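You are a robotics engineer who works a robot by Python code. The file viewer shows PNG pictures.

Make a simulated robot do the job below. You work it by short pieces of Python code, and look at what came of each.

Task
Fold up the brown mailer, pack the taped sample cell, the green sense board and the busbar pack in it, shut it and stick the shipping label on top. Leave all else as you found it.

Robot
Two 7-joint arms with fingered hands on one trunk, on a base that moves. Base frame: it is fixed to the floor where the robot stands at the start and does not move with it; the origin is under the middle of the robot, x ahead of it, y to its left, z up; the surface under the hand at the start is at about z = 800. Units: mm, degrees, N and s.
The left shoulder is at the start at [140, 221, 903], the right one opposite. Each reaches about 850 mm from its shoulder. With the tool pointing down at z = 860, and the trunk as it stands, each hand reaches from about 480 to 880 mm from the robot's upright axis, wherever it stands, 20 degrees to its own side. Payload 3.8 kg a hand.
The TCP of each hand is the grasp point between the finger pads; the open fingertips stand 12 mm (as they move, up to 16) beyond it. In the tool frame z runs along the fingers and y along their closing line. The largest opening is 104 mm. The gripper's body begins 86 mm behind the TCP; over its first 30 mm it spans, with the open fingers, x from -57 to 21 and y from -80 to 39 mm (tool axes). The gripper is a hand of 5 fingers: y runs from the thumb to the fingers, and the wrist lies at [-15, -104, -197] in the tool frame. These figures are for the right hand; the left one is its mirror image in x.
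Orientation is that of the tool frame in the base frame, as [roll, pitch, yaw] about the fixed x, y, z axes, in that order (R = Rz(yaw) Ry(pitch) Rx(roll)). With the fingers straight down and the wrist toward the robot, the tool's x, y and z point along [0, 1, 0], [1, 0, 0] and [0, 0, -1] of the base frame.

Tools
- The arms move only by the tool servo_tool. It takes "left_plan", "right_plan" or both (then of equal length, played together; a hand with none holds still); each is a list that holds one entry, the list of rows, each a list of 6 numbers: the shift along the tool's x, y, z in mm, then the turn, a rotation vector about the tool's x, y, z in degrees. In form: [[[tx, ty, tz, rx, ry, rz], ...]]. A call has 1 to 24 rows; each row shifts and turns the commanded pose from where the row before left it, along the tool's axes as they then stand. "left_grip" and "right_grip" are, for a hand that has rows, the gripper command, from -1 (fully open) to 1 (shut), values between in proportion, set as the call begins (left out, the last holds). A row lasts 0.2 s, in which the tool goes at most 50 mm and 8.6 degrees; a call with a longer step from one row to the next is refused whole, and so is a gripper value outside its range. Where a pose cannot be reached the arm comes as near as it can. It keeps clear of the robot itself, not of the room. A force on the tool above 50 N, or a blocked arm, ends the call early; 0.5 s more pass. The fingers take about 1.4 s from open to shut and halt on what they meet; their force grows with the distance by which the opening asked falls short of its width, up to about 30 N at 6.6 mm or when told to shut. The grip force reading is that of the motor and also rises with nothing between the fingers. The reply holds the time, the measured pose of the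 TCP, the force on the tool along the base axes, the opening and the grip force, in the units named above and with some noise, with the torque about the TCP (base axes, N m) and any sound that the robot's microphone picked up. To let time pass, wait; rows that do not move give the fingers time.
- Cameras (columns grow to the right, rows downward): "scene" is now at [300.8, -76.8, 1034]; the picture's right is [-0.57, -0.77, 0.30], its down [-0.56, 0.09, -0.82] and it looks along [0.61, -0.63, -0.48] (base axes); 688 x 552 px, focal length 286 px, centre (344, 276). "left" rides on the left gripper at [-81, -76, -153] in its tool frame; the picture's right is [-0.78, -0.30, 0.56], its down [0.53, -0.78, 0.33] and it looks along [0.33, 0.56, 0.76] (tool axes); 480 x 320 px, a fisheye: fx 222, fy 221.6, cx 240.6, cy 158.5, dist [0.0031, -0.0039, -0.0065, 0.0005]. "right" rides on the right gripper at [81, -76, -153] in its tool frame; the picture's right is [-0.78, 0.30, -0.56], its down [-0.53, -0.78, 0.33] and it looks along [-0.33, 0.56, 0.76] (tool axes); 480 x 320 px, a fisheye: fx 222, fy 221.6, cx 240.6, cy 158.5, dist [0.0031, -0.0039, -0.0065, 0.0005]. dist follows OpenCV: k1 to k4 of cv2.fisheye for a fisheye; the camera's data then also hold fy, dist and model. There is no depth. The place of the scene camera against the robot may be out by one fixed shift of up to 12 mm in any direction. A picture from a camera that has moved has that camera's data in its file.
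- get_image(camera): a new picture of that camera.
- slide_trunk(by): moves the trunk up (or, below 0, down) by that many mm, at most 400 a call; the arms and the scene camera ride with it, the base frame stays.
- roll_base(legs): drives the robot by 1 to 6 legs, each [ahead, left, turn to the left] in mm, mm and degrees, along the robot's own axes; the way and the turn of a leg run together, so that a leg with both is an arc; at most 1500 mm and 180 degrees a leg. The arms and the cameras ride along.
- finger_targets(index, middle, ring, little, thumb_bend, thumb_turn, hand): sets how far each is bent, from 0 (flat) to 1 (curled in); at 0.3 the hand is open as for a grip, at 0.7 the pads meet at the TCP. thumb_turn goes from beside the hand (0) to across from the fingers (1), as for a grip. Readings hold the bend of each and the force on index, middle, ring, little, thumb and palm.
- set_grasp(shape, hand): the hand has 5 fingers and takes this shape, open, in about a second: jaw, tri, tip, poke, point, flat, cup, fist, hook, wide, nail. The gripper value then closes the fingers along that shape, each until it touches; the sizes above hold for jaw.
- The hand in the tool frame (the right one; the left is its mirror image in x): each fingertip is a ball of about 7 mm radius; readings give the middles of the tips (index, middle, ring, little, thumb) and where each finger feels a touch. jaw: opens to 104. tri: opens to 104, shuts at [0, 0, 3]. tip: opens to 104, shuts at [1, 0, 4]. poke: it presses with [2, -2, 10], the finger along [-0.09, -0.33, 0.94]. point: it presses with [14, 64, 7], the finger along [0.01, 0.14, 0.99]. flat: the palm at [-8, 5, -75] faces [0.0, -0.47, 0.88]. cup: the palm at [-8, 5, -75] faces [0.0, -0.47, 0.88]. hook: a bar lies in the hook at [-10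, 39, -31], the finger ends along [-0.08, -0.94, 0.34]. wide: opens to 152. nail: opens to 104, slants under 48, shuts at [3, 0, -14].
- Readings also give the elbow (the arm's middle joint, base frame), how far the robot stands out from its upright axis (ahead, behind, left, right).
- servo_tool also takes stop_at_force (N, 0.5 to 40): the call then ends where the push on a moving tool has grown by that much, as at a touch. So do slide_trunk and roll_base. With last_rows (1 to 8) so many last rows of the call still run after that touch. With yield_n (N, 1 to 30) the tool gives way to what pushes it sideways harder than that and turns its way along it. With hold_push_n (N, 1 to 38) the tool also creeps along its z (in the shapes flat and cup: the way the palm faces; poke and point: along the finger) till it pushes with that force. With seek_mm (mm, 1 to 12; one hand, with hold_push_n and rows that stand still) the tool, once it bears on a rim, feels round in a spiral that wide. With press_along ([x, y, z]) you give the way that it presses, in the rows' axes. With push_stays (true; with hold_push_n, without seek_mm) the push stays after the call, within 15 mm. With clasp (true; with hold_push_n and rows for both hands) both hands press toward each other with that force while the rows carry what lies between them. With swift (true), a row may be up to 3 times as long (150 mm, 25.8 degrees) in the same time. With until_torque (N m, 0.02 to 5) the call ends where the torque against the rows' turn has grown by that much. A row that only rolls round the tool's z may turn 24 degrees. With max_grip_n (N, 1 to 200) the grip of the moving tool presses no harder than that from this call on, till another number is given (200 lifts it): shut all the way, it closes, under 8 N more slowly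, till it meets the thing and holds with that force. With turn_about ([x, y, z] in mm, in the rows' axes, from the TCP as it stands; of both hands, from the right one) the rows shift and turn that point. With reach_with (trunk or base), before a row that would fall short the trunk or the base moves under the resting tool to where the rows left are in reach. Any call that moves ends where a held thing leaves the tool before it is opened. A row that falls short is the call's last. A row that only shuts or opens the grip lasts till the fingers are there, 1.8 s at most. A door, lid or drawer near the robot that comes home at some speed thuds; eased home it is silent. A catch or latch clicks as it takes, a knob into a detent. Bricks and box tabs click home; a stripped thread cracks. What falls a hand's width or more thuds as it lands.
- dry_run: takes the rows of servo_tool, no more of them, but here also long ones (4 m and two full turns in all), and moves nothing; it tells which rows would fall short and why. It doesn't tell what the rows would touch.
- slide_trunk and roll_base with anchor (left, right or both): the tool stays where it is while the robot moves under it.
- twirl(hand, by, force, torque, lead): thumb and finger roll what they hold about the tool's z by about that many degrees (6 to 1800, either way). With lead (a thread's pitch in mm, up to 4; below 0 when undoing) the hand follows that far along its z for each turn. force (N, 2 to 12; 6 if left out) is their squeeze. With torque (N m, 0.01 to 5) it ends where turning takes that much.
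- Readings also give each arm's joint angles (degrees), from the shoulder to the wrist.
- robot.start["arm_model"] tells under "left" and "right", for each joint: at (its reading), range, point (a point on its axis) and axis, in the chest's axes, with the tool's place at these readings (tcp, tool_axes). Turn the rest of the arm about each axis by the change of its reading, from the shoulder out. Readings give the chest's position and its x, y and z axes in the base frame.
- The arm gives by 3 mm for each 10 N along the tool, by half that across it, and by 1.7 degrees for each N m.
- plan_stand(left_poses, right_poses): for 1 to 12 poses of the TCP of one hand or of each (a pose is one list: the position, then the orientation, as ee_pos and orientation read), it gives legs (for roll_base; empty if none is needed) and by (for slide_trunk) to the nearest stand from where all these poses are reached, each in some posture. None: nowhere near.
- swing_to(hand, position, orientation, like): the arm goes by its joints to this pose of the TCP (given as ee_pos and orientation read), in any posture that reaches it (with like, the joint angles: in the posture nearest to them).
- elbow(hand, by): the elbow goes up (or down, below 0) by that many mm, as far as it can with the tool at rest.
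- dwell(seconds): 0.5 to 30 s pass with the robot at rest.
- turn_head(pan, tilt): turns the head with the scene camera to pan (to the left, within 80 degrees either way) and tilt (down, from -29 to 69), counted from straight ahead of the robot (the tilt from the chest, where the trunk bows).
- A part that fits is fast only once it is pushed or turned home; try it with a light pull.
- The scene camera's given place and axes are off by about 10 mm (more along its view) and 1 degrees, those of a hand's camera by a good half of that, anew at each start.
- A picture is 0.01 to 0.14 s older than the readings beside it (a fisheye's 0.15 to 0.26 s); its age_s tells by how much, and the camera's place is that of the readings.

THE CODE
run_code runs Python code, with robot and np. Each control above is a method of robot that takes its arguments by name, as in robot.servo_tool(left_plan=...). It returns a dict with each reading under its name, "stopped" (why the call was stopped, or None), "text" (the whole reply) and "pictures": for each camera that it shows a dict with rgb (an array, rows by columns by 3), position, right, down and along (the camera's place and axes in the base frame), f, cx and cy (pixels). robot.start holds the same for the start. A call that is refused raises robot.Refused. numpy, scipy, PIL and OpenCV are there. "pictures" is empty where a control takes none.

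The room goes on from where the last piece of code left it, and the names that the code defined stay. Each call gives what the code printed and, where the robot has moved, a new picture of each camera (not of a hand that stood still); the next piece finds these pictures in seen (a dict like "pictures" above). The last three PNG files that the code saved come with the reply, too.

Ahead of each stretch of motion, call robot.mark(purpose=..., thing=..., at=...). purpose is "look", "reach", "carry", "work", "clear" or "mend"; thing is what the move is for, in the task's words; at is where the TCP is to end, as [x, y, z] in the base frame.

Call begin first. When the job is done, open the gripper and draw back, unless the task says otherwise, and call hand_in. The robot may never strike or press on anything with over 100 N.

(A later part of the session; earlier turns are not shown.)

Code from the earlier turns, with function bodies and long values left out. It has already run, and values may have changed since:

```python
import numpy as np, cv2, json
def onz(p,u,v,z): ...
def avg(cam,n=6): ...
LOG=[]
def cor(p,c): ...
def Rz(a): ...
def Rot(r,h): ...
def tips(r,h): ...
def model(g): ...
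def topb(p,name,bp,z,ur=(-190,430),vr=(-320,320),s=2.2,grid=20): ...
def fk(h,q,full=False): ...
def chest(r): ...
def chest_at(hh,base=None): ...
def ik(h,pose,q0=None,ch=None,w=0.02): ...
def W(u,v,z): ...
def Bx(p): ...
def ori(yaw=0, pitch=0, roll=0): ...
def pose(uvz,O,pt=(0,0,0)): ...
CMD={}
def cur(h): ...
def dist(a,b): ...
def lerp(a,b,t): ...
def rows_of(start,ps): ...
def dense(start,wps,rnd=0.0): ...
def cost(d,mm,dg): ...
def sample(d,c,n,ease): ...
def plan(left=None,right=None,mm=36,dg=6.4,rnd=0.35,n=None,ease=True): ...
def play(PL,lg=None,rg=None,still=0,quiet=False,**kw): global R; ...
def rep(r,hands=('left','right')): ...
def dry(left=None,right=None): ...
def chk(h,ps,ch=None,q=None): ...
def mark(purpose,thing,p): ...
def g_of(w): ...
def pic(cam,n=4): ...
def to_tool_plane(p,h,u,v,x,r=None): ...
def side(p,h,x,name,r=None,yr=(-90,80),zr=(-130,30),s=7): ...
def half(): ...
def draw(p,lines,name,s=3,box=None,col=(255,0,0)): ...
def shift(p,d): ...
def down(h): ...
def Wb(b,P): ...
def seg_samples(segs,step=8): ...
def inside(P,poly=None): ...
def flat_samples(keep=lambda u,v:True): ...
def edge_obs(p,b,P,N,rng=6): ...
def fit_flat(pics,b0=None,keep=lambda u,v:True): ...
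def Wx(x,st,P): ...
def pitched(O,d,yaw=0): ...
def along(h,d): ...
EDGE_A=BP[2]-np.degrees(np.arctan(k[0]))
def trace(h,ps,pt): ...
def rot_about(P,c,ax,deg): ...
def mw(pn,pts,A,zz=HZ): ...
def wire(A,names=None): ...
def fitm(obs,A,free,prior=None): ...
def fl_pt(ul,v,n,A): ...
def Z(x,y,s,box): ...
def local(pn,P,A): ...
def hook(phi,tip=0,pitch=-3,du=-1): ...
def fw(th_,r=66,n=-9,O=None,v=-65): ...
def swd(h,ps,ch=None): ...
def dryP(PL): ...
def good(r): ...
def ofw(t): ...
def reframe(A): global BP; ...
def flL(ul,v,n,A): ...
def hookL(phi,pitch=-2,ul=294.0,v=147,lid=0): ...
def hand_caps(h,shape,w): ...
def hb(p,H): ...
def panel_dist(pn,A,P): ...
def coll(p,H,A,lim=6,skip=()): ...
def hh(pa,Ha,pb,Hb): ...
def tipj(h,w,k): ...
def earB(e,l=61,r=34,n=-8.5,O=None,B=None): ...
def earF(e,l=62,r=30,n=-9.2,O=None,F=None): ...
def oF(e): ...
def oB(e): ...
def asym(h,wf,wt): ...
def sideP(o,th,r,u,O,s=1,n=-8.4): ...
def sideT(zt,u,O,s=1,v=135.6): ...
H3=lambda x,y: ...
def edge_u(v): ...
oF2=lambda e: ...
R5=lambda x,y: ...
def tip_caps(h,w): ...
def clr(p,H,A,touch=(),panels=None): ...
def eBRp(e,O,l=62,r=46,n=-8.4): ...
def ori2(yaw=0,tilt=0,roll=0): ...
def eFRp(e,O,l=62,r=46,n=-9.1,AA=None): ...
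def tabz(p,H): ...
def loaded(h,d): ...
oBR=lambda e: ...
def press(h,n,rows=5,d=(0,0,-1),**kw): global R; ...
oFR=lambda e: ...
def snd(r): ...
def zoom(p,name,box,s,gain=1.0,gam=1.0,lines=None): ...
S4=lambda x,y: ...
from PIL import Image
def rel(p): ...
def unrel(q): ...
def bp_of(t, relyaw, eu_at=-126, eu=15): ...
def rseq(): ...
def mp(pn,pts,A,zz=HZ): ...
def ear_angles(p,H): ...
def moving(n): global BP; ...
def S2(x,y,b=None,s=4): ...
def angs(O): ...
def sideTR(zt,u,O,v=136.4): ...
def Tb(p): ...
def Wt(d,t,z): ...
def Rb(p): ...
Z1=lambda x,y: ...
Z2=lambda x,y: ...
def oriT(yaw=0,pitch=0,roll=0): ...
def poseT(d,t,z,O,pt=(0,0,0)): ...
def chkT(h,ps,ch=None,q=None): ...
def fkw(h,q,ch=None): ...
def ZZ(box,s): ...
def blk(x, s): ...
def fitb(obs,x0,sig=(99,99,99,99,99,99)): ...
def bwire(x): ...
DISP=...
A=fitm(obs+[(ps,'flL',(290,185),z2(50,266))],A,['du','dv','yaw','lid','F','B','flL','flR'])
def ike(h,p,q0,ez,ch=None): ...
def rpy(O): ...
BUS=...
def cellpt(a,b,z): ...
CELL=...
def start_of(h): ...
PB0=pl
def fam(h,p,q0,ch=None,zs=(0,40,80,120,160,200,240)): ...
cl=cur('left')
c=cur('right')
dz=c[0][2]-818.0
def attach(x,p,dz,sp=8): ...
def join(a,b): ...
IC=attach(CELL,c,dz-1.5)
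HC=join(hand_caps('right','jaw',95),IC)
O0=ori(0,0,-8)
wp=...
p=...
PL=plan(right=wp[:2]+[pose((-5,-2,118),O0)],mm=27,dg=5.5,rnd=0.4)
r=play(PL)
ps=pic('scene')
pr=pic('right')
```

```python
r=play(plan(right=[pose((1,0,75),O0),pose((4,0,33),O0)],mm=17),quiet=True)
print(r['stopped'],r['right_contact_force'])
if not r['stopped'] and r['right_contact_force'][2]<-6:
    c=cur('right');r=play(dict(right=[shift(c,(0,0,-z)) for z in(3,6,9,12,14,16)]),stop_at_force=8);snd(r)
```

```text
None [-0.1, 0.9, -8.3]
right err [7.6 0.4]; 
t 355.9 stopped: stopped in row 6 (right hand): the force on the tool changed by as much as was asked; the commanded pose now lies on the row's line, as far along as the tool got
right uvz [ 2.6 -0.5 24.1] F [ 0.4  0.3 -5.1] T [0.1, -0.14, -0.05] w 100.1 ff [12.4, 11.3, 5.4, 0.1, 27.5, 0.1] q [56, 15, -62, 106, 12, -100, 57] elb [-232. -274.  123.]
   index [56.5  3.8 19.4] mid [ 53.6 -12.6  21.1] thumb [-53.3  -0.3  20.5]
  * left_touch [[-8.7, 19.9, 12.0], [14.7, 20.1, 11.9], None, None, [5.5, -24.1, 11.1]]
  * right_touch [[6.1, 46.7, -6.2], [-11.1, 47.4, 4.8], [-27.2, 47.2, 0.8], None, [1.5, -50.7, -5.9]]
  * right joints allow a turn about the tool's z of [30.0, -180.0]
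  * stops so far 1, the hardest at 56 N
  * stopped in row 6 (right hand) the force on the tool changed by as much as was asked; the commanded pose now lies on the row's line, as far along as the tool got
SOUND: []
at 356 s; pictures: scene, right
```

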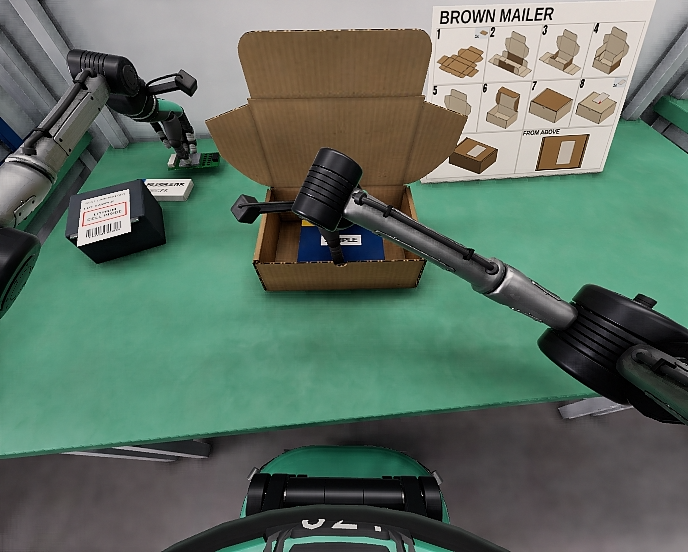

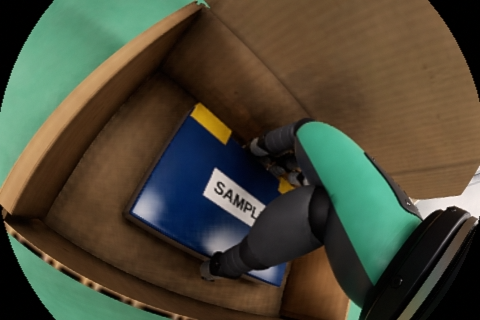

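```python
cl=cur('left');cr=cur('right')
IB=attach(np.r_[563-2,292.6,2.1,55,110,9],cl,cl[0][2]-817);HB=join(hand_caps('left','jaw',29),IB)
HRw=hand_caps('right','jaw',104)
OL=ori(-90+0,1.4,0)
Rw=[shift(cr,(-1,0,45)),pose((-12,-4,122),ori(0,0,-4)),pose((-40,-270,185),ori(15,10,0))]
Lw=[poseT(520,300,105,oriT(0,1.4)),poseT(330,280,135,oriT(-35,1.4)),pose((-15,130,128),ori(-75,1.4)),pose((-12,-38,122),OL)]
PL=plan(Lw,Rw,mm=27,dg=5.5,rnd=0.4)
PL=dict(left=PL['left'],right=plan(right=Rw,mm=30,dg=5.5,rnd=0.4)['right']);k=len(PL['left'])-len(PL['right'])-2;PL['right']=[shift(cr,(0,0,-1.2))]*2+PL['right']+[PL['right'][-1]]*k
DP=attach(np.r_[DISP[:5],78],(np.zeros(3),np.eye(3)),0,5)[0];DP=np.concatenate([DP,[Wt(d,t,78) for d,t in[(295,321),(283,357),(270,393)]]])
def dclr(p,H): 
    P=H[0]@p[1].T+p[0];return int((np.linalg.norm(P[:,None]-DP[None],axis=2)-H[1][:,None]).min())
for a,b in zip(PL['left'],PL['right']): print(Bx(a[0]).round(),coll(a,HB,A,16),'disp',dclr(a,HB),'|',Bx(b[0]).round(),coll(b,HRw,A,9),'|',hh(a,HB,b,HRw))
dryP(PL);chkT('left',Lw+[pose((11,-42,46),OL)]);chkT('right',Rw)
for p in[pose((-2,-40,95),OL),pose((6,-42,70),OL),pose((11,-42,46),OL)]: print(coll(p,HB,A,16))
```

```text
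[249. 331.  59.]  disp 85 | [ 3. -0. 23.]  | cam/cam:244
[238. 330.  74.]  disp 76 | [ 3. -0. 23.]  | cam/cam:236
[225. 328.  89.]  disp 63 | [ 2. -0. 44.]  | cam/cam:223
[206. 326. 100.]  disp 47 | [ 1. -1. 66.]  | cam/cam:204
[185. 322. 107.]  disp 30 | [-4. -2. 90.]  | cam/cam:186
[161. 318. 113.]  disp 19 | [-10. -13. 114.]  | cam/cam:181
[134. 314. 118.]  disp 23 | [-15. -43. 128.]  | cam/cam:196
[106. 309. 122.]  disp 27 | [-19. -76. 138.]  | cam/cam:222
[ 76. 301. 127.]  disp 32 | [ -23. -111.  147.]  | cam/cam:255
[ 51. 288. 130.]  disp 35 | [ -27. -146.  156.]  | cam/cam:289
[ 32. 271. 132.]  disp 37 | [ -30. -177.  163.]  | cam/cam:320
[ 18. 250. 133.]  disp 44 | [ -33. -205.  170.]  | cam/cam:346
[ 10. 225. 132.]  disp 62 | [ -36. -230.  175.]  | cam/cam:364
[  3. 200. 131.] flL-little:11 disp 85 | [ -38. -251.  180.]  | item/indexT:377
[ -3. 174. 130.] flL-little:13 flL-palm:12 disp 112 | [ -40. -270.  185.]  | index/indexT:374
[ -8. 145. 129.] flL-palm:14 disp 142 | [ -40. -270.  185.]  | index/indexT:345
[-12. 116. 128.]  disp 174 | [ -40. -270.  185.]  | index/indexT:317
[-14.  89. 127.]  disp 203 | [ -40. -270.  185.]  | index/indexT:290
[-14.  64. 126.]  disp 229 | [ -40. -270.  185.]  | index/indexT:266
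[-13.  41. 125.]  disp 254 | [ -40. -270.  185.]  | index/indexT:243
[-13.  19. 124.]  disp 270 | [ -40. -270.  185.]  | middle/indexT:222
[-13.  -1. 123.] tuck-wrist:16 disp 286 | [ -40. -270.  185.]  | ring/indexT:202
[-12. -20. 123.] tuck-wrist:13 disp 300 | [ -40. -270.  185.]  | little/indexT:183
[-12. -38. 122.] tuck-wrist:9 disp 314 | [ -40. -270.  185.]  | little/indexT:163
24 rows; every row is in reach
left shoulder-wrist 389 580; right shoulder-wrist 291 421; 
left err 0.0 [ 68.  38. -33.  69.  40. -73.  17.] elb [103. 388. 207.] wr [411. 315. 300.] sw 544
left err 0.0 [ 32.  56.  -3. 113.  69. -82.  -4.] elb [-15. 476. 174.] wr [249. 355. 330.] sw 394
left err 0.0 [ 47.  39. -21. 111.  79. -93. -28.] elb [ 52. 401. 145.] wr [270. 229. 323.] sw 399
left err 0.0 [ 61.  16. -39.  96.  71. -92. -31.] elb [111. 280. 150.] wr [290.  59. 317.] sw 458
left err 0.0 [ 56.  15. -42.  88.  68. -84. -40.] elb [ 98. 278. 131.] wr [312.  53. 241.] sw 487
right err 0.0 [  60.   14.  -59.  108.   15. -106.   56.] elb [  46. -266.  138.] wr [179.   7. 266.] sw 412
right err 0.0 [  62.   14.  -54.  114.   20. -112.   55.] elb [  53. -267.  149.] wr [165.  -9. 320.] sw 390
right err 0.0 [  29.   29.   12.  134.   46. -103.    4.] elb [ -87. -354.   86.] wr [  91. -319.  361.] sw 299
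F-item:15 lid-palm:15 lid-wrist:11 tuck-wrist:2
lid-little:16 lid-palm:12 lid-wrist:3 tuck-wrist:-1
lid-little:15 lid-palm:11 lid-wrist:-2 tuck-wrist:-2
at 356 s; pictures: scene
```

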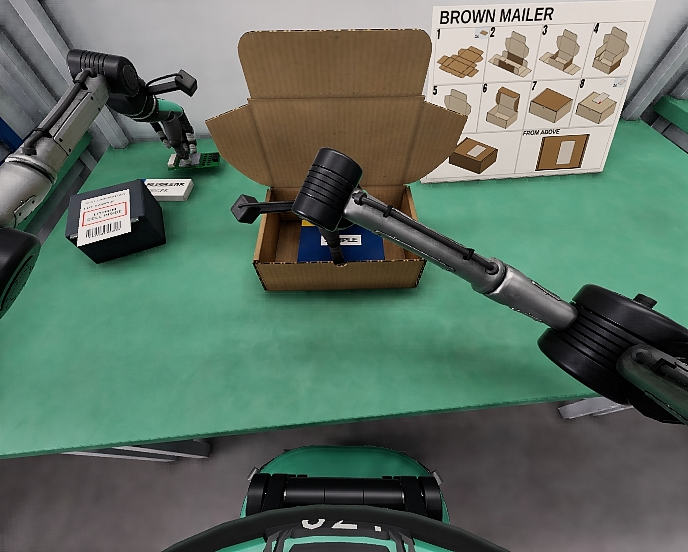

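```python
OL=ori(-85,1.4,0)
Rw=[shift(cr,(-1,0,45)),pose((-12,-4,122),ori(0,0,-4)),pose((-5,-295,185),ori(30,10,0))]
Lw=[poseT(520,298,112,oriT(0,1.4)),poseT(325,275,142,oriT(-35,1.4)),pose((-20,130,128),ori(-72,1.4)),pose((-14,-38,120),OL)]
PL=dict(left=plan(Lw,mm=27,dg=5.5,rnd=0.4)['left'],right=plan(right=Rw,mm=30,dg=5.5,rnd=0.4)['right']);k=len(PL['left'])-len(PL['right'])-2;PL['right']=[shift(cr,(0,0,-1.2))]*2+PL['right']+[PL['right'][-1]]*k
print(len(PL['left']),k,min(dclr(a,HB) for a in PL['left']),[coll(a,HB,A,12) for a in PL['left']],[coll(b,HRw,A,8) for b in PL['right']])
if k>=0 and dryP(PL):
    mark('carry','green sense board',pose((1,-42,46),OL))
    r=play(PL,rg=1-2*110/152);snd(r);print(Tb(r['left_elbow']).round(),Tb(r['right_elbow']).round())
    ps=pic('scene');pl=pic('left');draw(ps,wire(A),'w.png',3,(160,10,620,330));draw(pl,wire(A),'l.png',3)
```

```text
24 9 27 ['', '', '', '', '', '', '', '', '', '', '', '', '', '', '', '', '', '', '', '', '', '', '', ''] ['', '', '', '', '', '', '', '', '', '', '', '', '', '', '', '', '', '', '', '', '', '', '', '']
24 rows; every row is in reach
left shoulder-wrist 381 581; right shoulder-wrist 324 421; 
left err [2.  0.2]; right err [3.5 0.5]; 
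t 361.7 stopped: None
left uvz [-12.9 -39.6 120. ] F [ 0.2 -0.4  0. ] T [-0.02, -0.02, 0.01] w 28.9 ff [2.2, 2.3, 0.0, 0.0, 4.3, 0.0] q [64, 22, -46, 100, 73, -84, -24] elb [-188.  306.  169.]
   index [-18.1 -58.5 116.4] mid [ -0.3 -60.9 116.5] thumb [-14.6 -17.9 117.5]
right uvz [  -2.7 -292.8  186.5] F [0.4 0.3 0.5] T [-0.04, 0.03, 0.03] w 108.2 ff [0.0, 0.1, 0.0, 0.1, 0.1, 0.0] q [31, 58, 2, 118, 76, -78, -4] elb [-376. -470.  184.]
   index [  44.4 -259.4  192.7] mid [  56.4 -271.3  195.1] thumb [ -56.4 -322.9  176.2]
  * left_touch [[-9.2, 20.3, 11.5], [15.5, 19.4, 12.0], None, None, [6.0, -24.1, 11.5]]
  * left joints allow a turn about the tool's z of [140.0, -190.0]
  * right joints allow a turn about the tool's z of [160.0, -170.0]
  * stops so far 1, the hardest at 56 N
SOUND: []
[116. 307. 169.] [-127. -454.  184.]
at 362 s; pictures: scene, right, left, w.png, l.png
```

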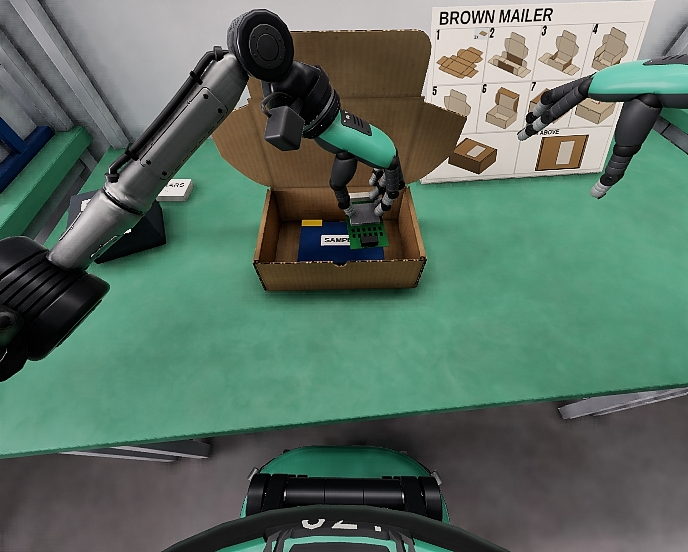

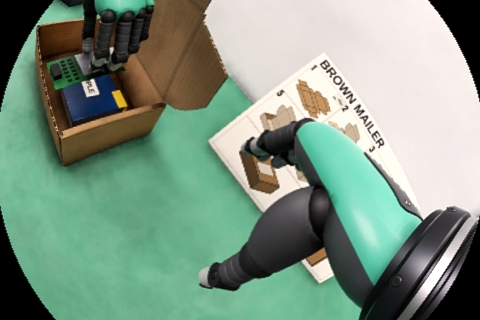

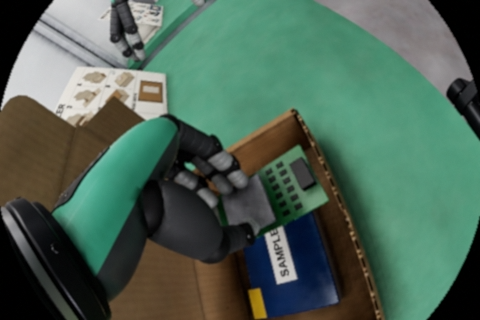

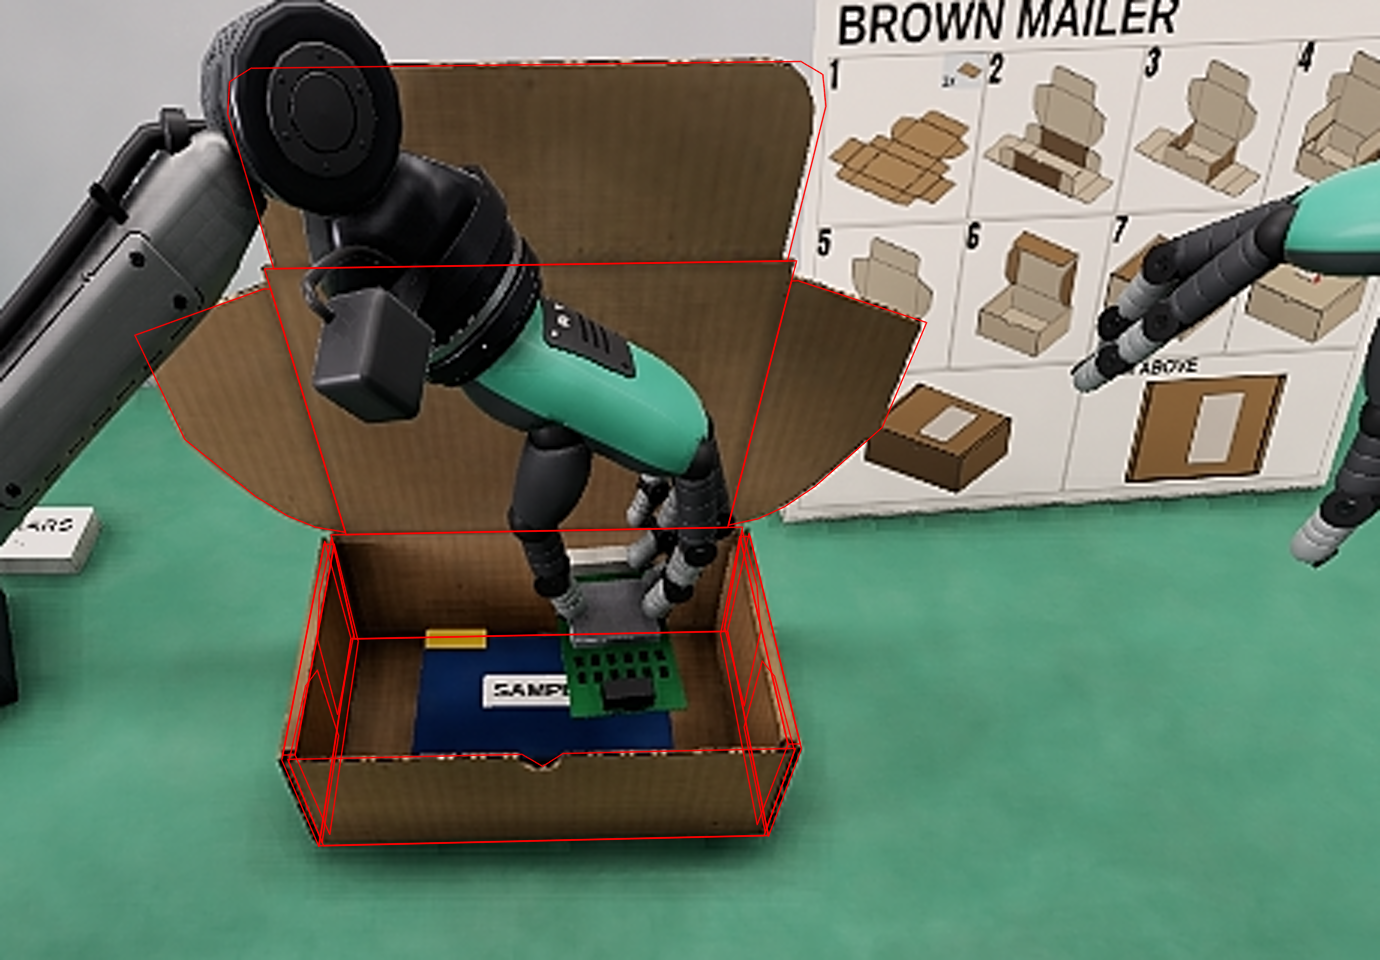

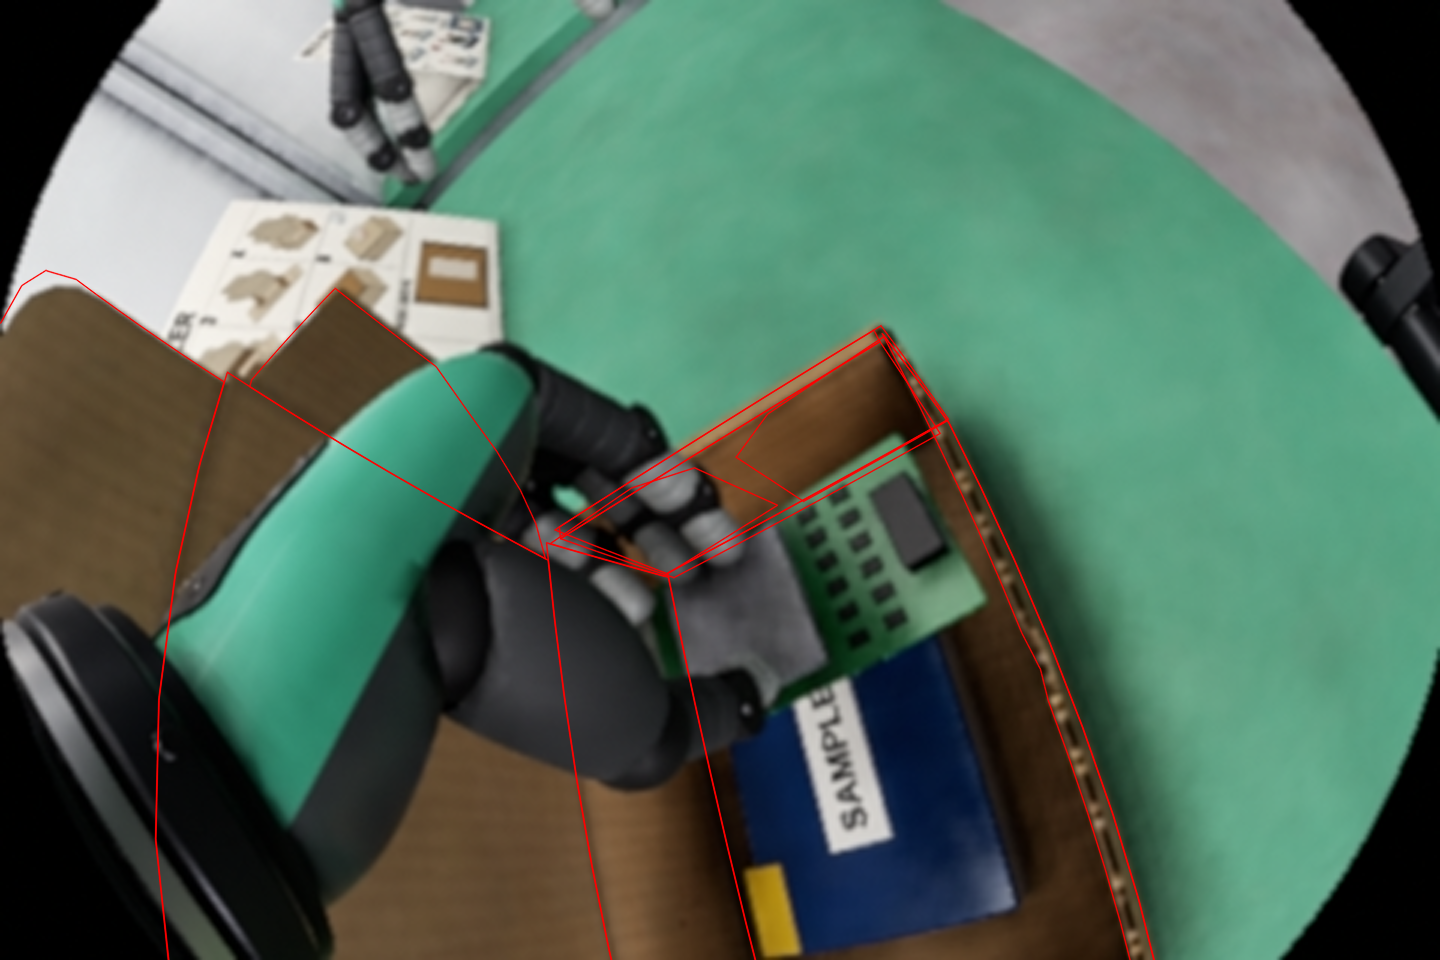

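```python
print('cell corners',[Bx(onz(pl,*H3(*q),829.3)).round(1) for q in[(1018,905),(765,957)]],[Bx(onz(ps,*S2(*q,b=(160,10),s=3),829.3)).round(1) for q in[(426,630),(413,750),(672,747)]])
r=play(plan(left=[pose((-3,-42,90),OL),pose((3,-45,55),OL)],mm=15),quiet=True);print(r['stopped'],r['left_contact_force'],r['left_width'])
if not r['stopped'] and abs(r['left_contact_force'][2])<2:
    c=cur('left');r=play(dict(left=[shift(c,(0,0,-z)) for z in(3,5.5,8,10,12,14)]),stop_at_force=2);snd(r)
```

```text
cell corners [array([-44.5,  69.8,  29.3]), array([56.9, 68.3, 29.3])] [array([58.6, 71.1, 29.3]), array([-37.2,  72.7,  29.3]), array([-39.1, -73.6,  29.3])]
None [-0.6, -1.1, -1.1] 28.9
left err [6.9 0.1]; 
t 364.4 stopped: stopped in row 4 (left hand): the force on the tool changed by as much as was asked; the commanded pose now lies on the row's line, as far along as the tool got
left uvz [  2.5 -44.   47.2] F [-0.2  0.6  0.4] T [0.0, 0.03, -0.03] w 29.0 ff [2.2, 2.2, 0.0, 0.1, 4.8, 0.0] q [59, 21, -49, 93, 70, -78, -31] elb [-203.  300.  148.]
   index [ -2.7 -62.9  43.6] mid [ 15.1 -65.3  43.6] thumb [  1.  -22.3  44.7]
  * left_touch [[-9.7, 19.6, 11.9], [15.1, 19.9, 11.9], None, None, [5.9, -23.5, 11.1]]
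  * left joints allow a turn about the tool's z of [140.0, -110.0]
  * stops so far 1, the hardest at 56 N
  * stopped in row 4 (left hand) the force on the tool changed by as much as was asked; the commanded pose now lies on the row's line, as far along as the tool got
SOUND: []
at 364 s; pictures: scene, left
```

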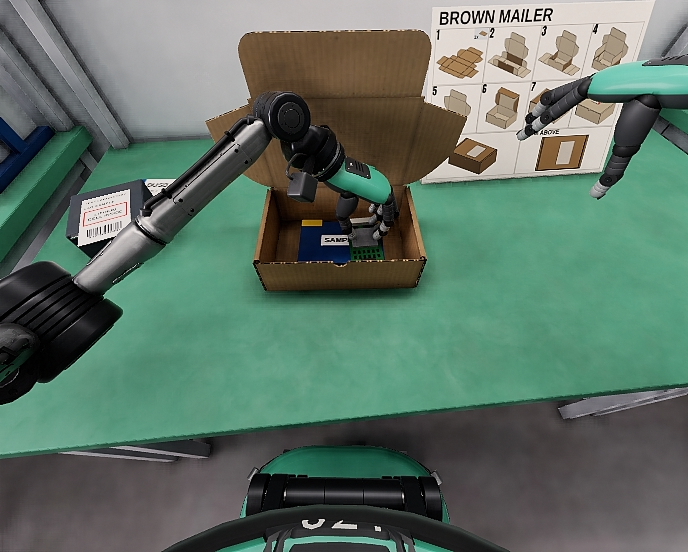

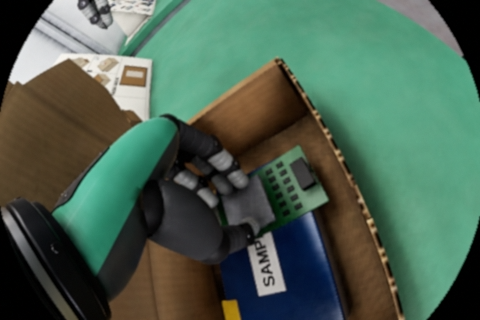

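```python
DISP[0]+=0.8
DP=attach(np.r_[DISP[:5],76],(np.zeros(3),np.eye(3)),0,3)[0];DP=np.concatenate([DP[DP[:,2]>850]-[0,0,z] for z in(0,8,16,24,32,44,56)]+[[Wt(d,t,78) for d,t in[(295,321),(283,357),(270,393)]]])
def buspt(a,b,z): return Wt(BUS[0],BUS[1],z)+Rz(EDGE_A+BUS[2])@np.array([a,b,0.])
H68=hand_caps('left','jaw',68);H55=hand_caps('left','jaw',55)
for b in(-6,0,6,12):
    print(b,[ (dclr((buspt(3,b,14),oriT(BUS[2],pit)),H68),dclr((buspt(3,b,40),oriT(BUS[2],pit)),H68),dclr((buspt(0,b,14),oriT(BUS[2],pit)),H55)) for pit in(0,-3)])
OB=oriT(BUS[2],-1);cl=cur('left')
Lw=[shift(cl,(-5,0,40)),pose((-16,-30,122),OL),pose((-18,150,135),ori(-68,0)),poseT(335,290,145,oriT(-35,0)),(buspt(12,0,125),OB),(buspt(6,4,92),OB)]
PL=plan(Lw,mm=30,dg=5.8,rnd=0.4);PL['left']=[cl]*2+PL['left']
print(len(PL['left']),[dclr(a,H68) for a in PL['left']],[coll(a,H68,A,12) for a in PL['left']]);dryP(PL);chkT('left',Lw+[(buspt(3,4,14),OB)])
```

```text
-6 [(4, 7, 2), (7, 8, 5)]
0 [(7, 10, 5), (9, 11, 8)]
6 [(9, 12, 7), (12, 13, 10)]
12 [(12, 15, 10), (15, 16, 13)]
24 [275, 275, 286, 297, 305, 296, 277, 249, 220, 189, 158, 127, 100, 80, 65, 57, 54, 52, 49, 46, 43, 39, 35, 20] ['', '', '', '', '', '', '', '', '', '', '', '', 'flL-little:10', '', '', '', '', '', '', '', '', '', '', '']
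24 rows; every row is in reach
left shoulder-wrist 386 549; 
left err 0.0 [ 62.  21. -47.  96.  72. -81. -27.] elb [112. 301. 157.] wr [289.  53. 282.] sw 460
left err 0.0 [ 63.  23. -45. 101.  74. -85. -24.] elb [115. 313. 167.] wr [277.  69. 317.] sw 442
left err 0.0 [ 50.  49. -26. 115.  82. -86. -21.] elb [ 42. 439. 178.] wr [257. 243. 332.] sw 385
left err 0.0 [ 37.  64. -10. 110.  76. -78.  -4.] elb [-14. 492. 210.] wr [258. 362. 342.] sw 405
left err 0.0 [ 68.  43. -27.  67.  48. -76.   3.] elb [ 93. 408. 217.] wr [404. 383. 324.] sw 550
left err 0.0 [ 63.  44. -26.  68.  49. -73.   3.] elb [ 82. 414. 203.] wr [398. 388. 291.] sw 547
left err 0.0 [ 55.  43. -27.  66.  48. -64.   2.] elb [ 69. 411. 176.] wr [395. 388. 213.] sw 553
at 364 s; pictures: scene
```

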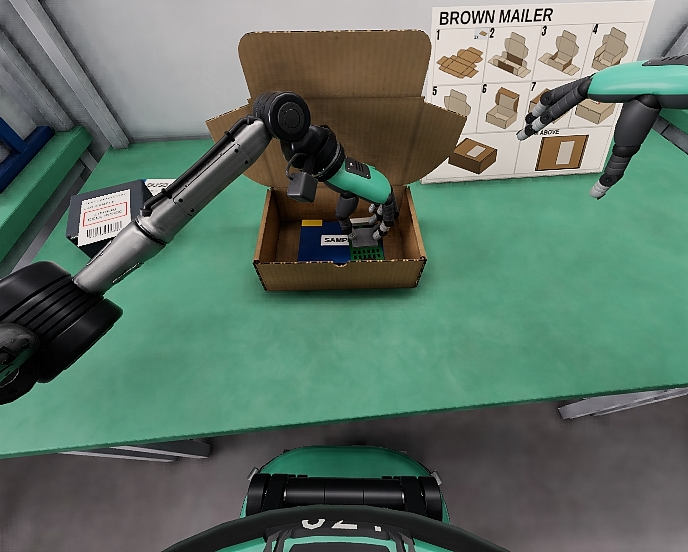

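```python
Lw[-2]=(buspt(12,2,125),OB);Lw[-1]=(buspt(5,6,80),OB)
PL=plan(Lw,mm=31,dg=6.0,rnd=0.4);PL['left']=[cl]*2+PL['left'];print(len(PL['left']))
mark('reach','busbar pack',(buspt(3,6,14),OB))
r=play(PL,lg=g_of(69));snd(r);print(Tb(r['left_elbow']).round(),Tb(r['left_ee_pos']).round(1),Tb(Lw[-1][0]).round(1))
ps=pic('scene');pl=pic('left');draw(ps,bwire(BUS)+bwire(DISP),'w.png',3,(20,30,480,330));draw(pl,bwire(BUS)+bwire(DISP),'l.png',5,(120,100,400,320))
```

```text
23
left err [1.3 0.3]; 
t 370.1 stopped: None
left uvz [188.3 390.6  79.4] F [ 0.1  0.7 -0.4] T [0.03, 0.01, 0.0] w 68.8 ff [0.1, 0.0, 0.1, 0.0, 0.1, 0.0] q [63, 44, -28, 67, 50, -71, 3] elb [-229.  412.  200.]
   index [228.9 383.   74.8] mid [230.5 400.9  74.4] thumb [146.5 391.7  76.8]
  * left joints allow a turn about the tool's z of [40.0, -90.0]
  * stops so far 1, the hardest at 56 N
SOUND: []
[ 82. 415. 200.] [497.2 364.4  79.4] [496.  364.3  80. ]
at 370 s; pictures: scene, left, w.png, l.png
```

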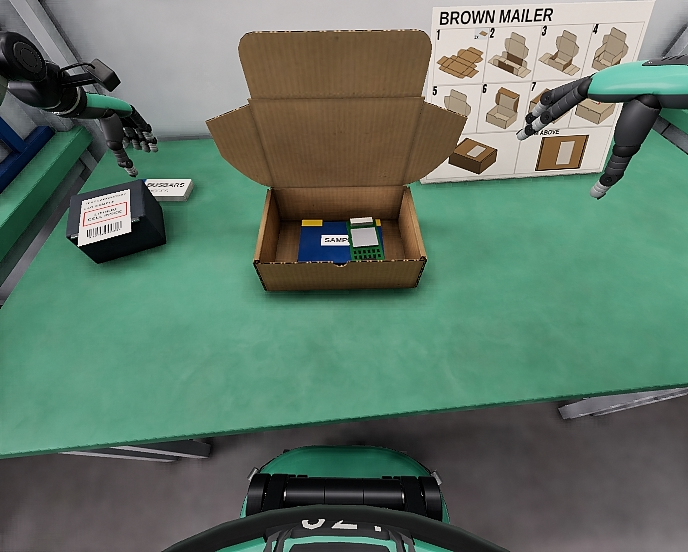

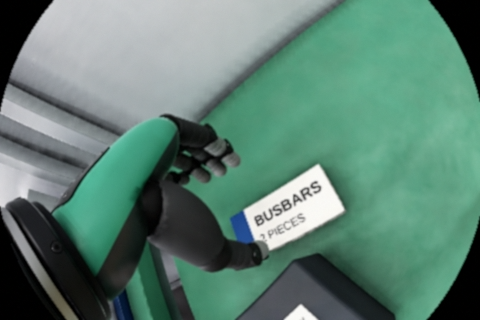

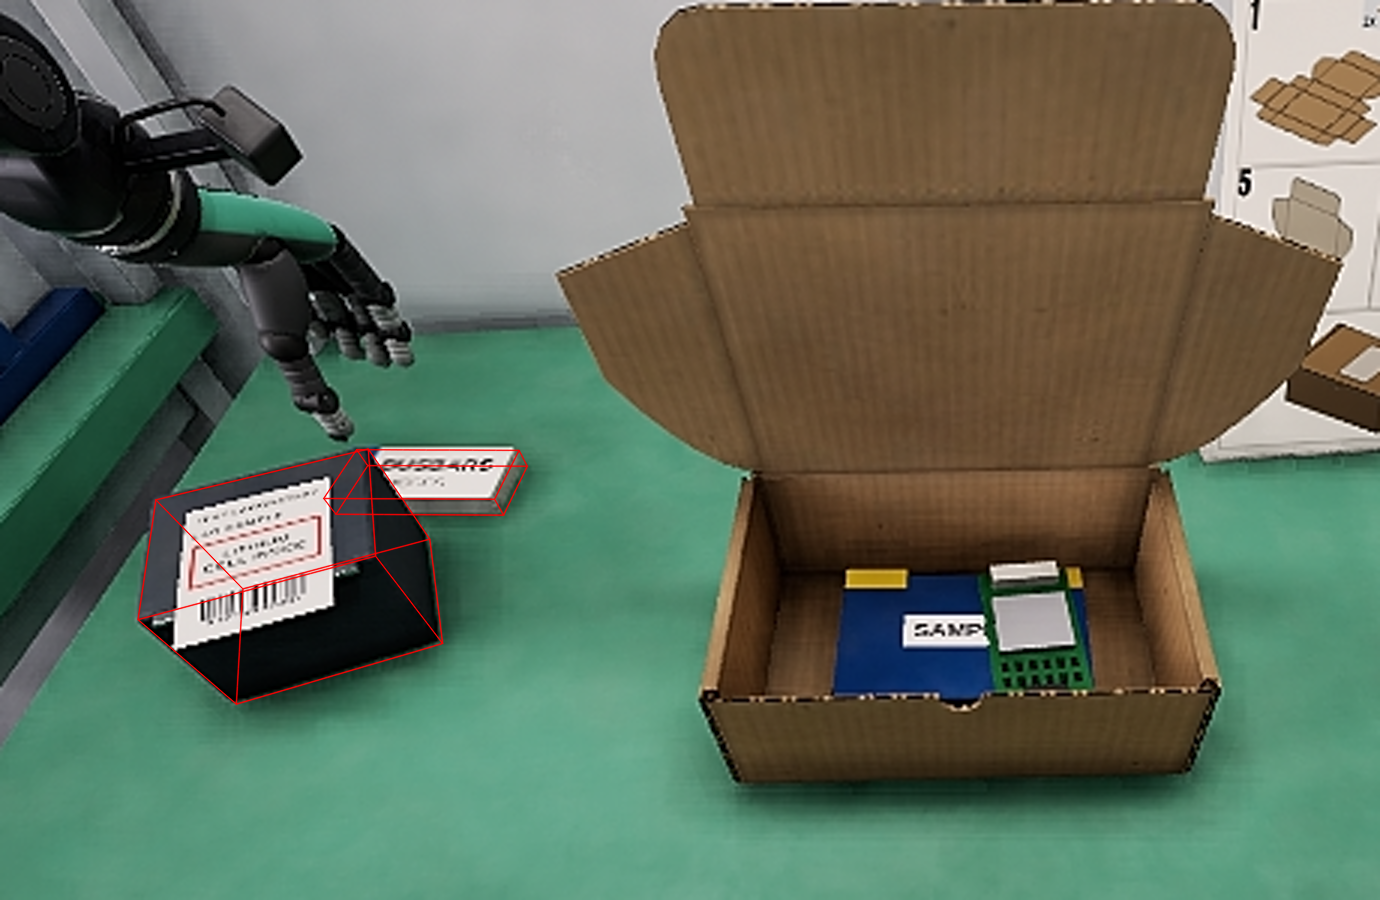

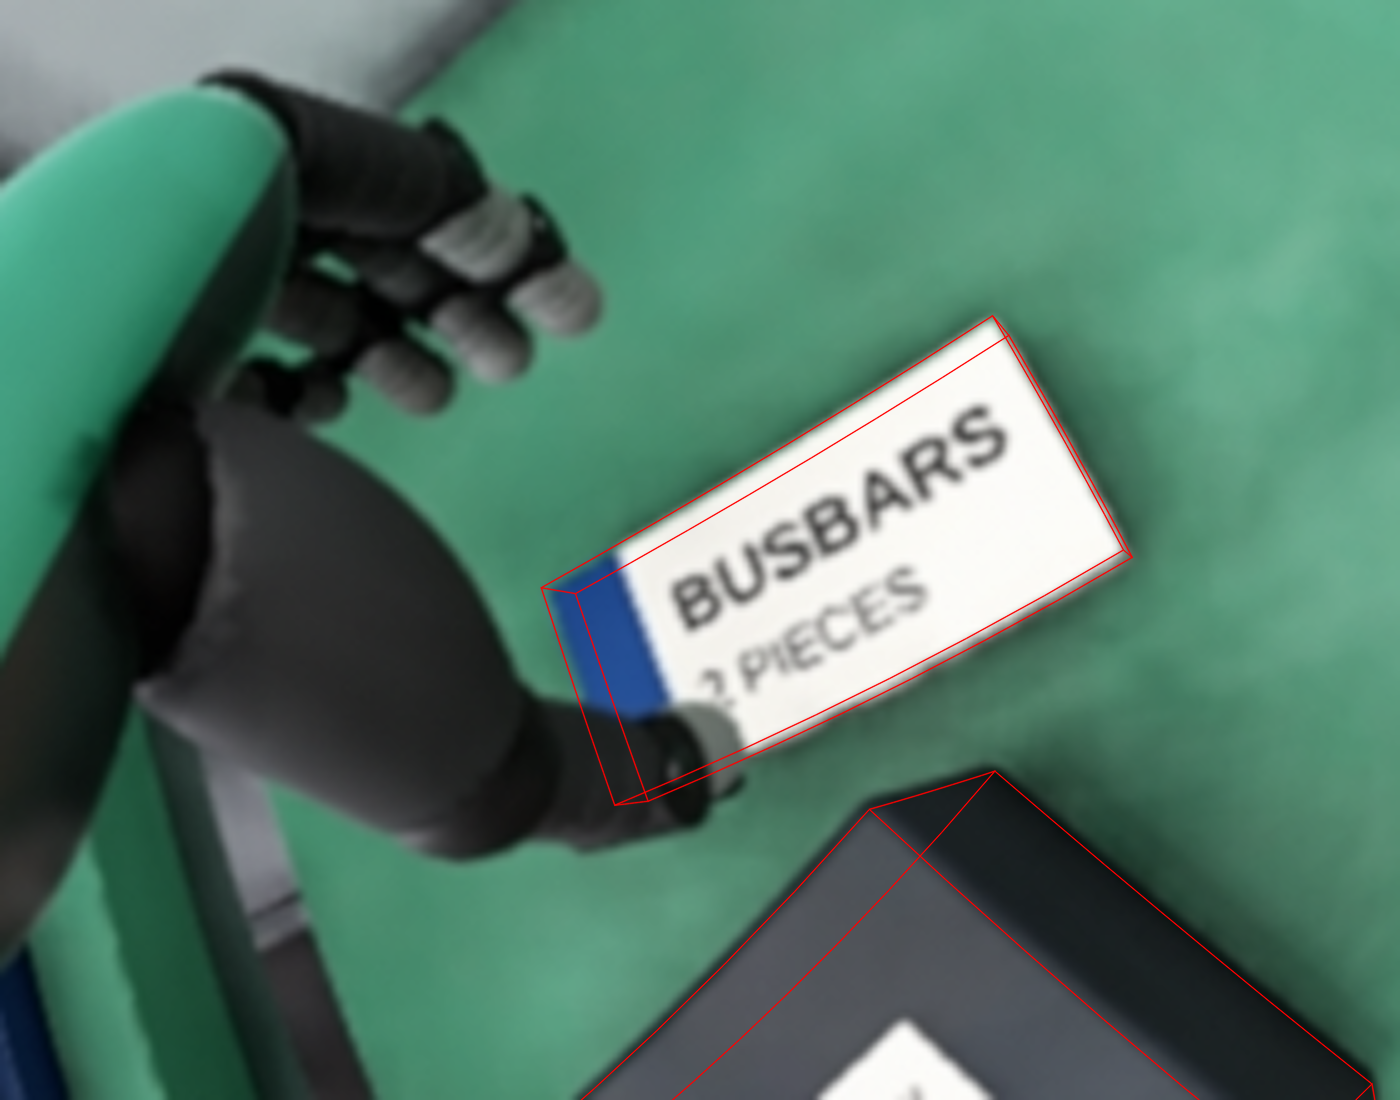

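```python
pl=pic('left');ps=pic('scene')
print(Tb(cur('left')[0]))
```

```text
[497.23 364.39  79.4 ]
at 370 s; pictures: none, as the robot has not moved
```

```python
draw(pl,bwire(BUS)+bwire(DISP),'a.png',s=3)
draw(ps,bwire(BUS)+bwire(DISP)+wire(A),'b.png',s=2)
pg=(buspt(3,6,13.5),OB)
print(Tb(pg[0]),dclr(pg,H68),dclr(pg,H55))
print(Bx(pg[0]))
```

```text
[494.05 364.56  13.5 ] 10 11
[185.12 390.54  13.5 ]
at 370 s; pictures: a.png, b.png
```

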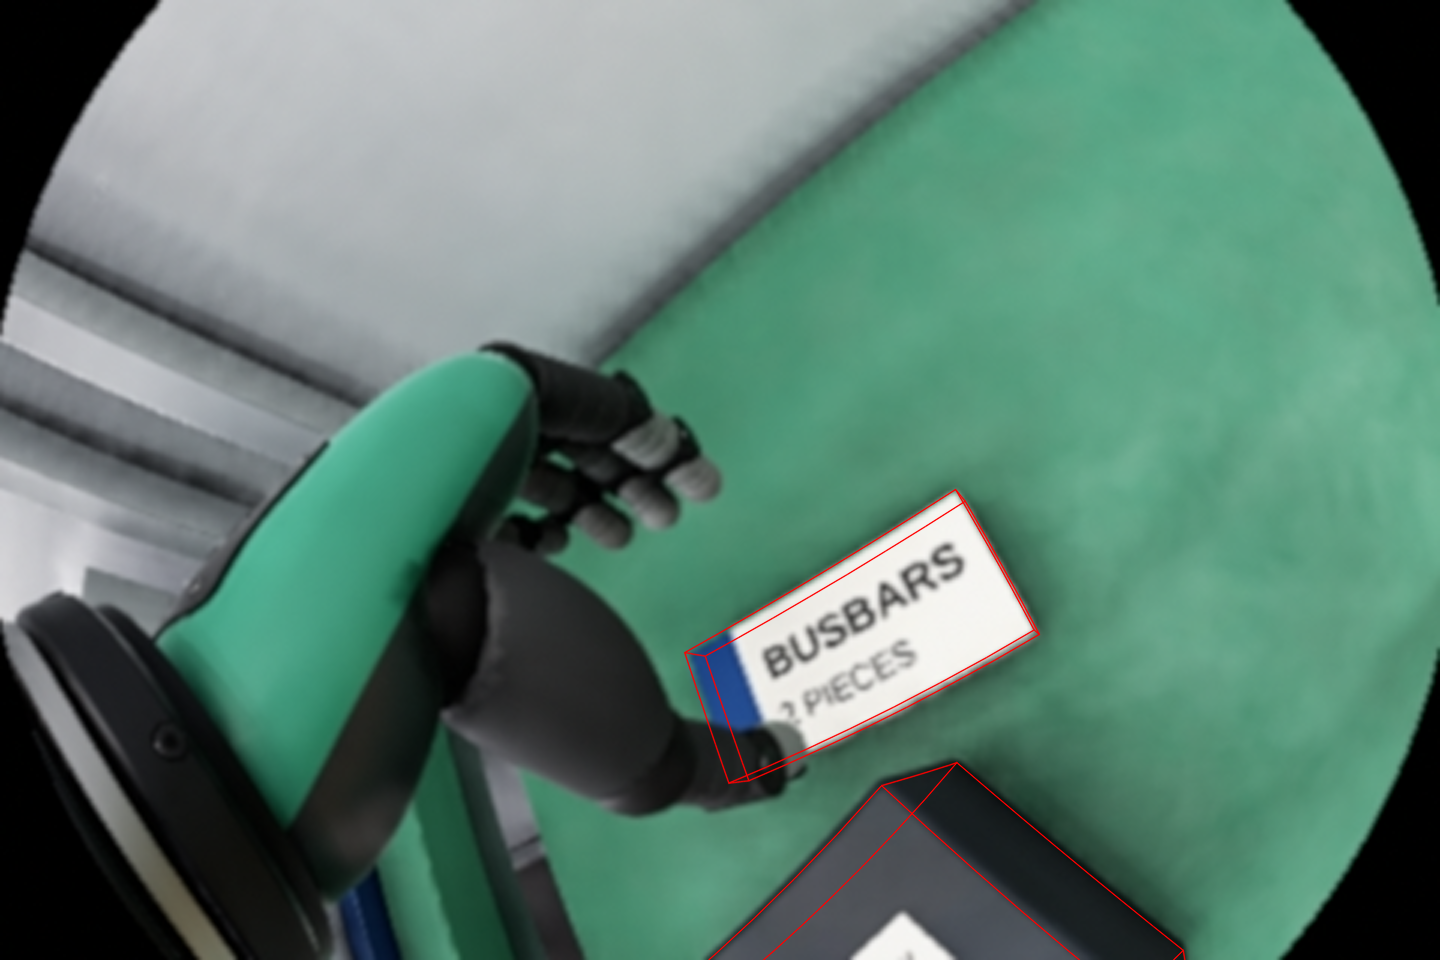

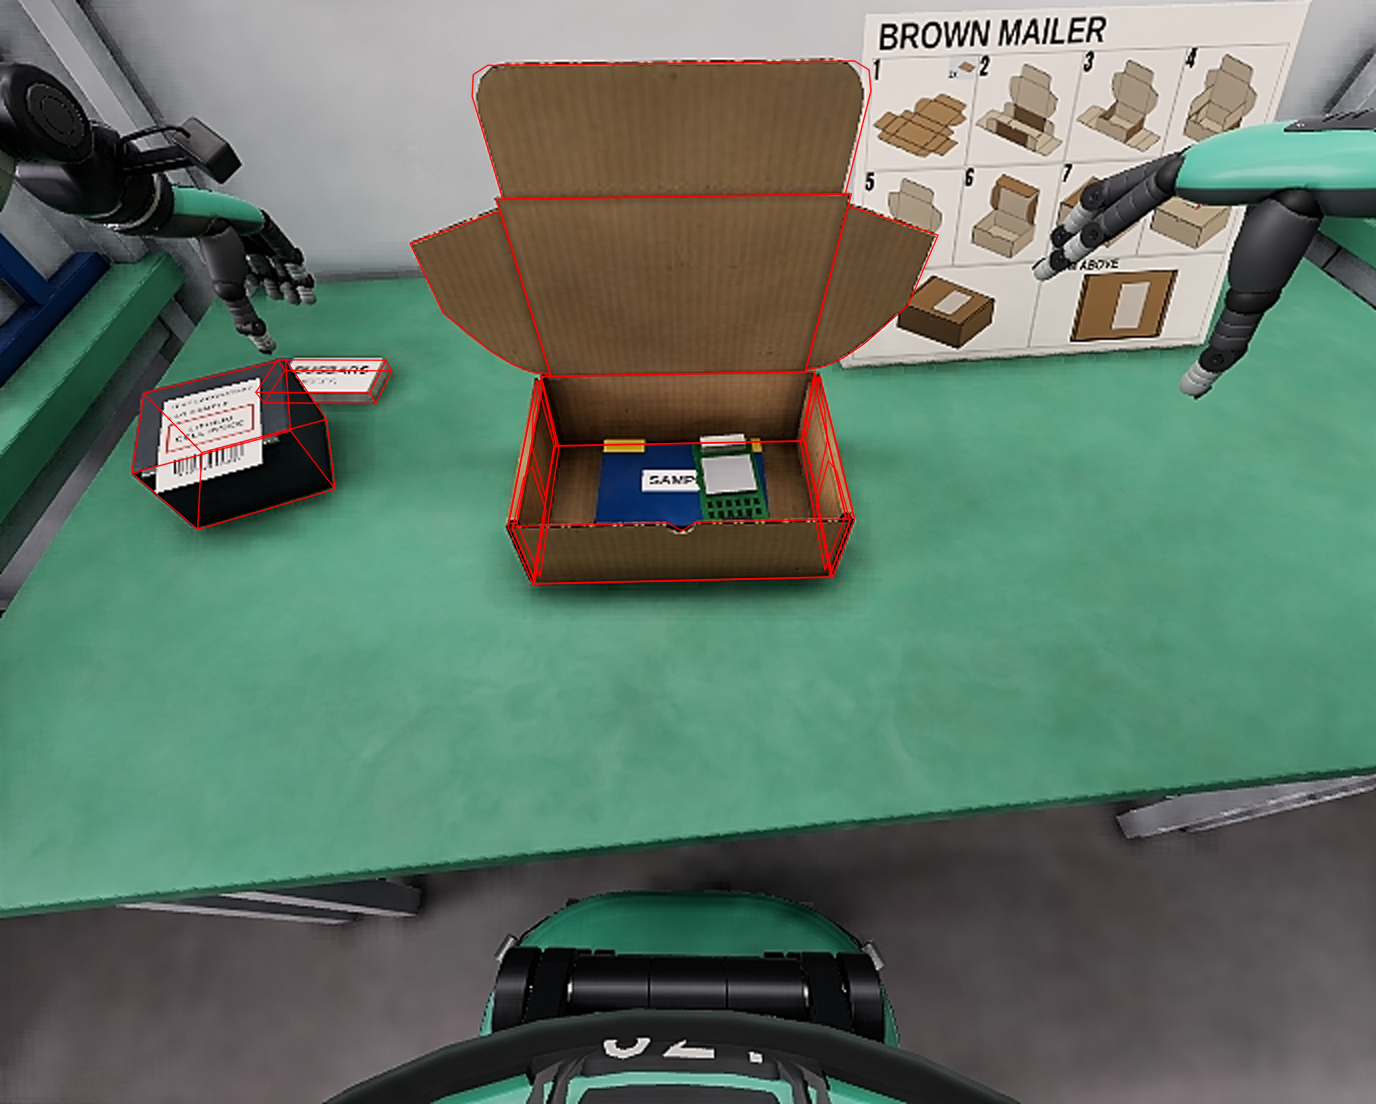

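```python
pg=(buspt(2.5,5,13.0),OB)
print(dclr(pg,H68))
mark('reach','busbar pack',pg)
p1=(buspt(2.8,5,27),OB)
r=play(plan(left=[p1],mm=22),quiet=False)
r=play(plan(left=[pg],mm=5,ease=False),stop_at_force=4)
print(Tb(cur('left')[0]),[Tb(t).round(1) for t in tips(r,'left')])
```

```text
9
left err [1.1 0.6]; 
t 371.2 stopped: None
left uvz [185.6 388.8  27.4] F [ 0.3 -0.6  0.6] T [-0.01, 0.02, -0.01] w 68.8 ff [0.0, 0.0, 0.0, 0.0, 0.0, 0.1] q [57, 44, -28, 66, 50, -65, 2] elb [-241.  412.  184.]
   index [226.3 381.1  23.2] mid [227.9 398.9  22.6] thumb [143.9 390.   24.5]
  * left joints allow a turn about the tool's z of [40.0, -90.0]
  * stops so far 1, the hardest at 56 N
left err [1.5 0.5]; 
t 372.1 stopped: None
left uvz [185.2 390.8  13.7] F [ 0.5 -0.4  1.8] T [-0.03, -0.08, -0.02] w 68.7 ff [0.0, 1.7, 0.0, 0.0, 0.0, 0.0] q [56, 43, -28, 66, 48, -64, 3] elb [-243.  409.  178.]
   index [225.9 383.6   9.1] mid [226.2 400.4   8.8] thumb [143.4 391.5  11.1]
  * left_touch [None, [7.9, 41.2, 11.9], None, None, None]
  * left joints allow a turn about the tool's z of [40.0, -90.0]
  * stops so far 1, the hardest at 56 N
[494.15 364.77  13.7 ] [array([534.2, 354.7,   9.1]), array([535.7, 371.5,   8.8]), array([538. , 386.8,  12.4]), array([542.2, 402. ,  25.6]), array([452.5, 368.5,  11.1])]
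at 372 s; pictures: scene, left
```

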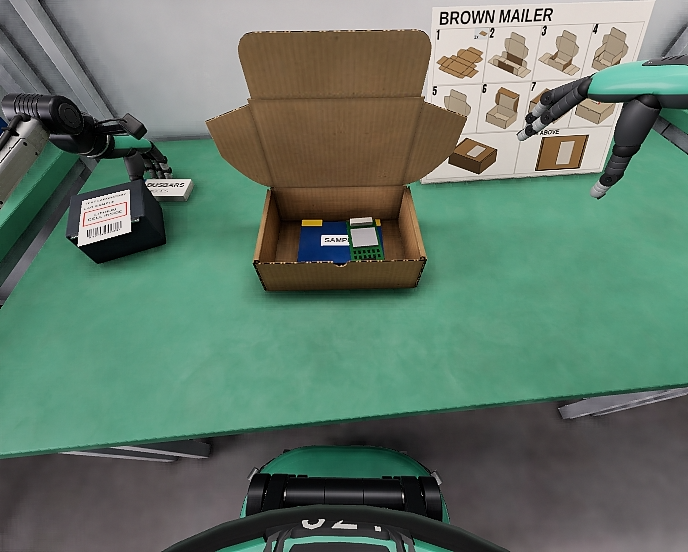

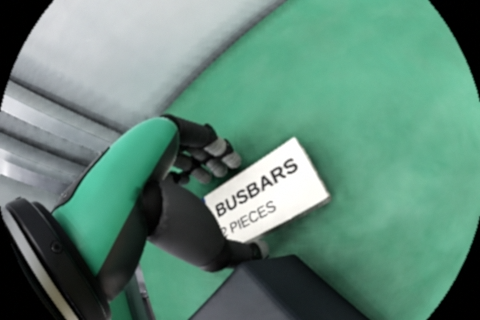

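```python
r=robot.servo_tool(left_plan=[[[0]*6]],left_grip=1,max_grip_n=14);R=r;LOG.append(r);rep(r,['left'])
print([Tb(t).round(1) for t in tips(r,'left')])
pl=pic('left');draw(pl,bwire(BUS)+bwire(DISP),'a.png',s=3)
```

```text
t 373.4 stopped: None
left uvz [184.7 391.1  13.2] F [-0.5 -0.   0.5] T [0.05, -0.07, 0.02] w 49.6 ff [5.5, 2.5, 2.1, 0.1, 9.2, 0.1] q [56, 43, -28, 66, 48, -64, 3] elb [-244.  409.  179.]
   index [216.6 384.4   7.8] mid [217.  400.8   8.2] thumb [151.8 390.8  10.5]
  * left_mean force [0.37, 0.03, 1.03]
  * left_touch [[-5.6, 27.3, 4.6], [11.6, 26.5, 3.7], [26.4, 25.7, 1.1], None, [-1.5, -27.4, 2.4]]
  * right_mean force [-0.11, 0.01, -0.12]
  * left joints allow a turn about the tool's z of [40.0, -90.0]
  * stops so far 1, the hardest at 56 N
[array([525.1, 356.2,   7.8]), array([526.6, 372.6,   8.2]), array([528.5, 389.1,  13.1]), array([528. , 404.3,  24.2]), array([460.9, 367.2,  10.5])]
at 373 s; pictures: scene, left, a.png
```

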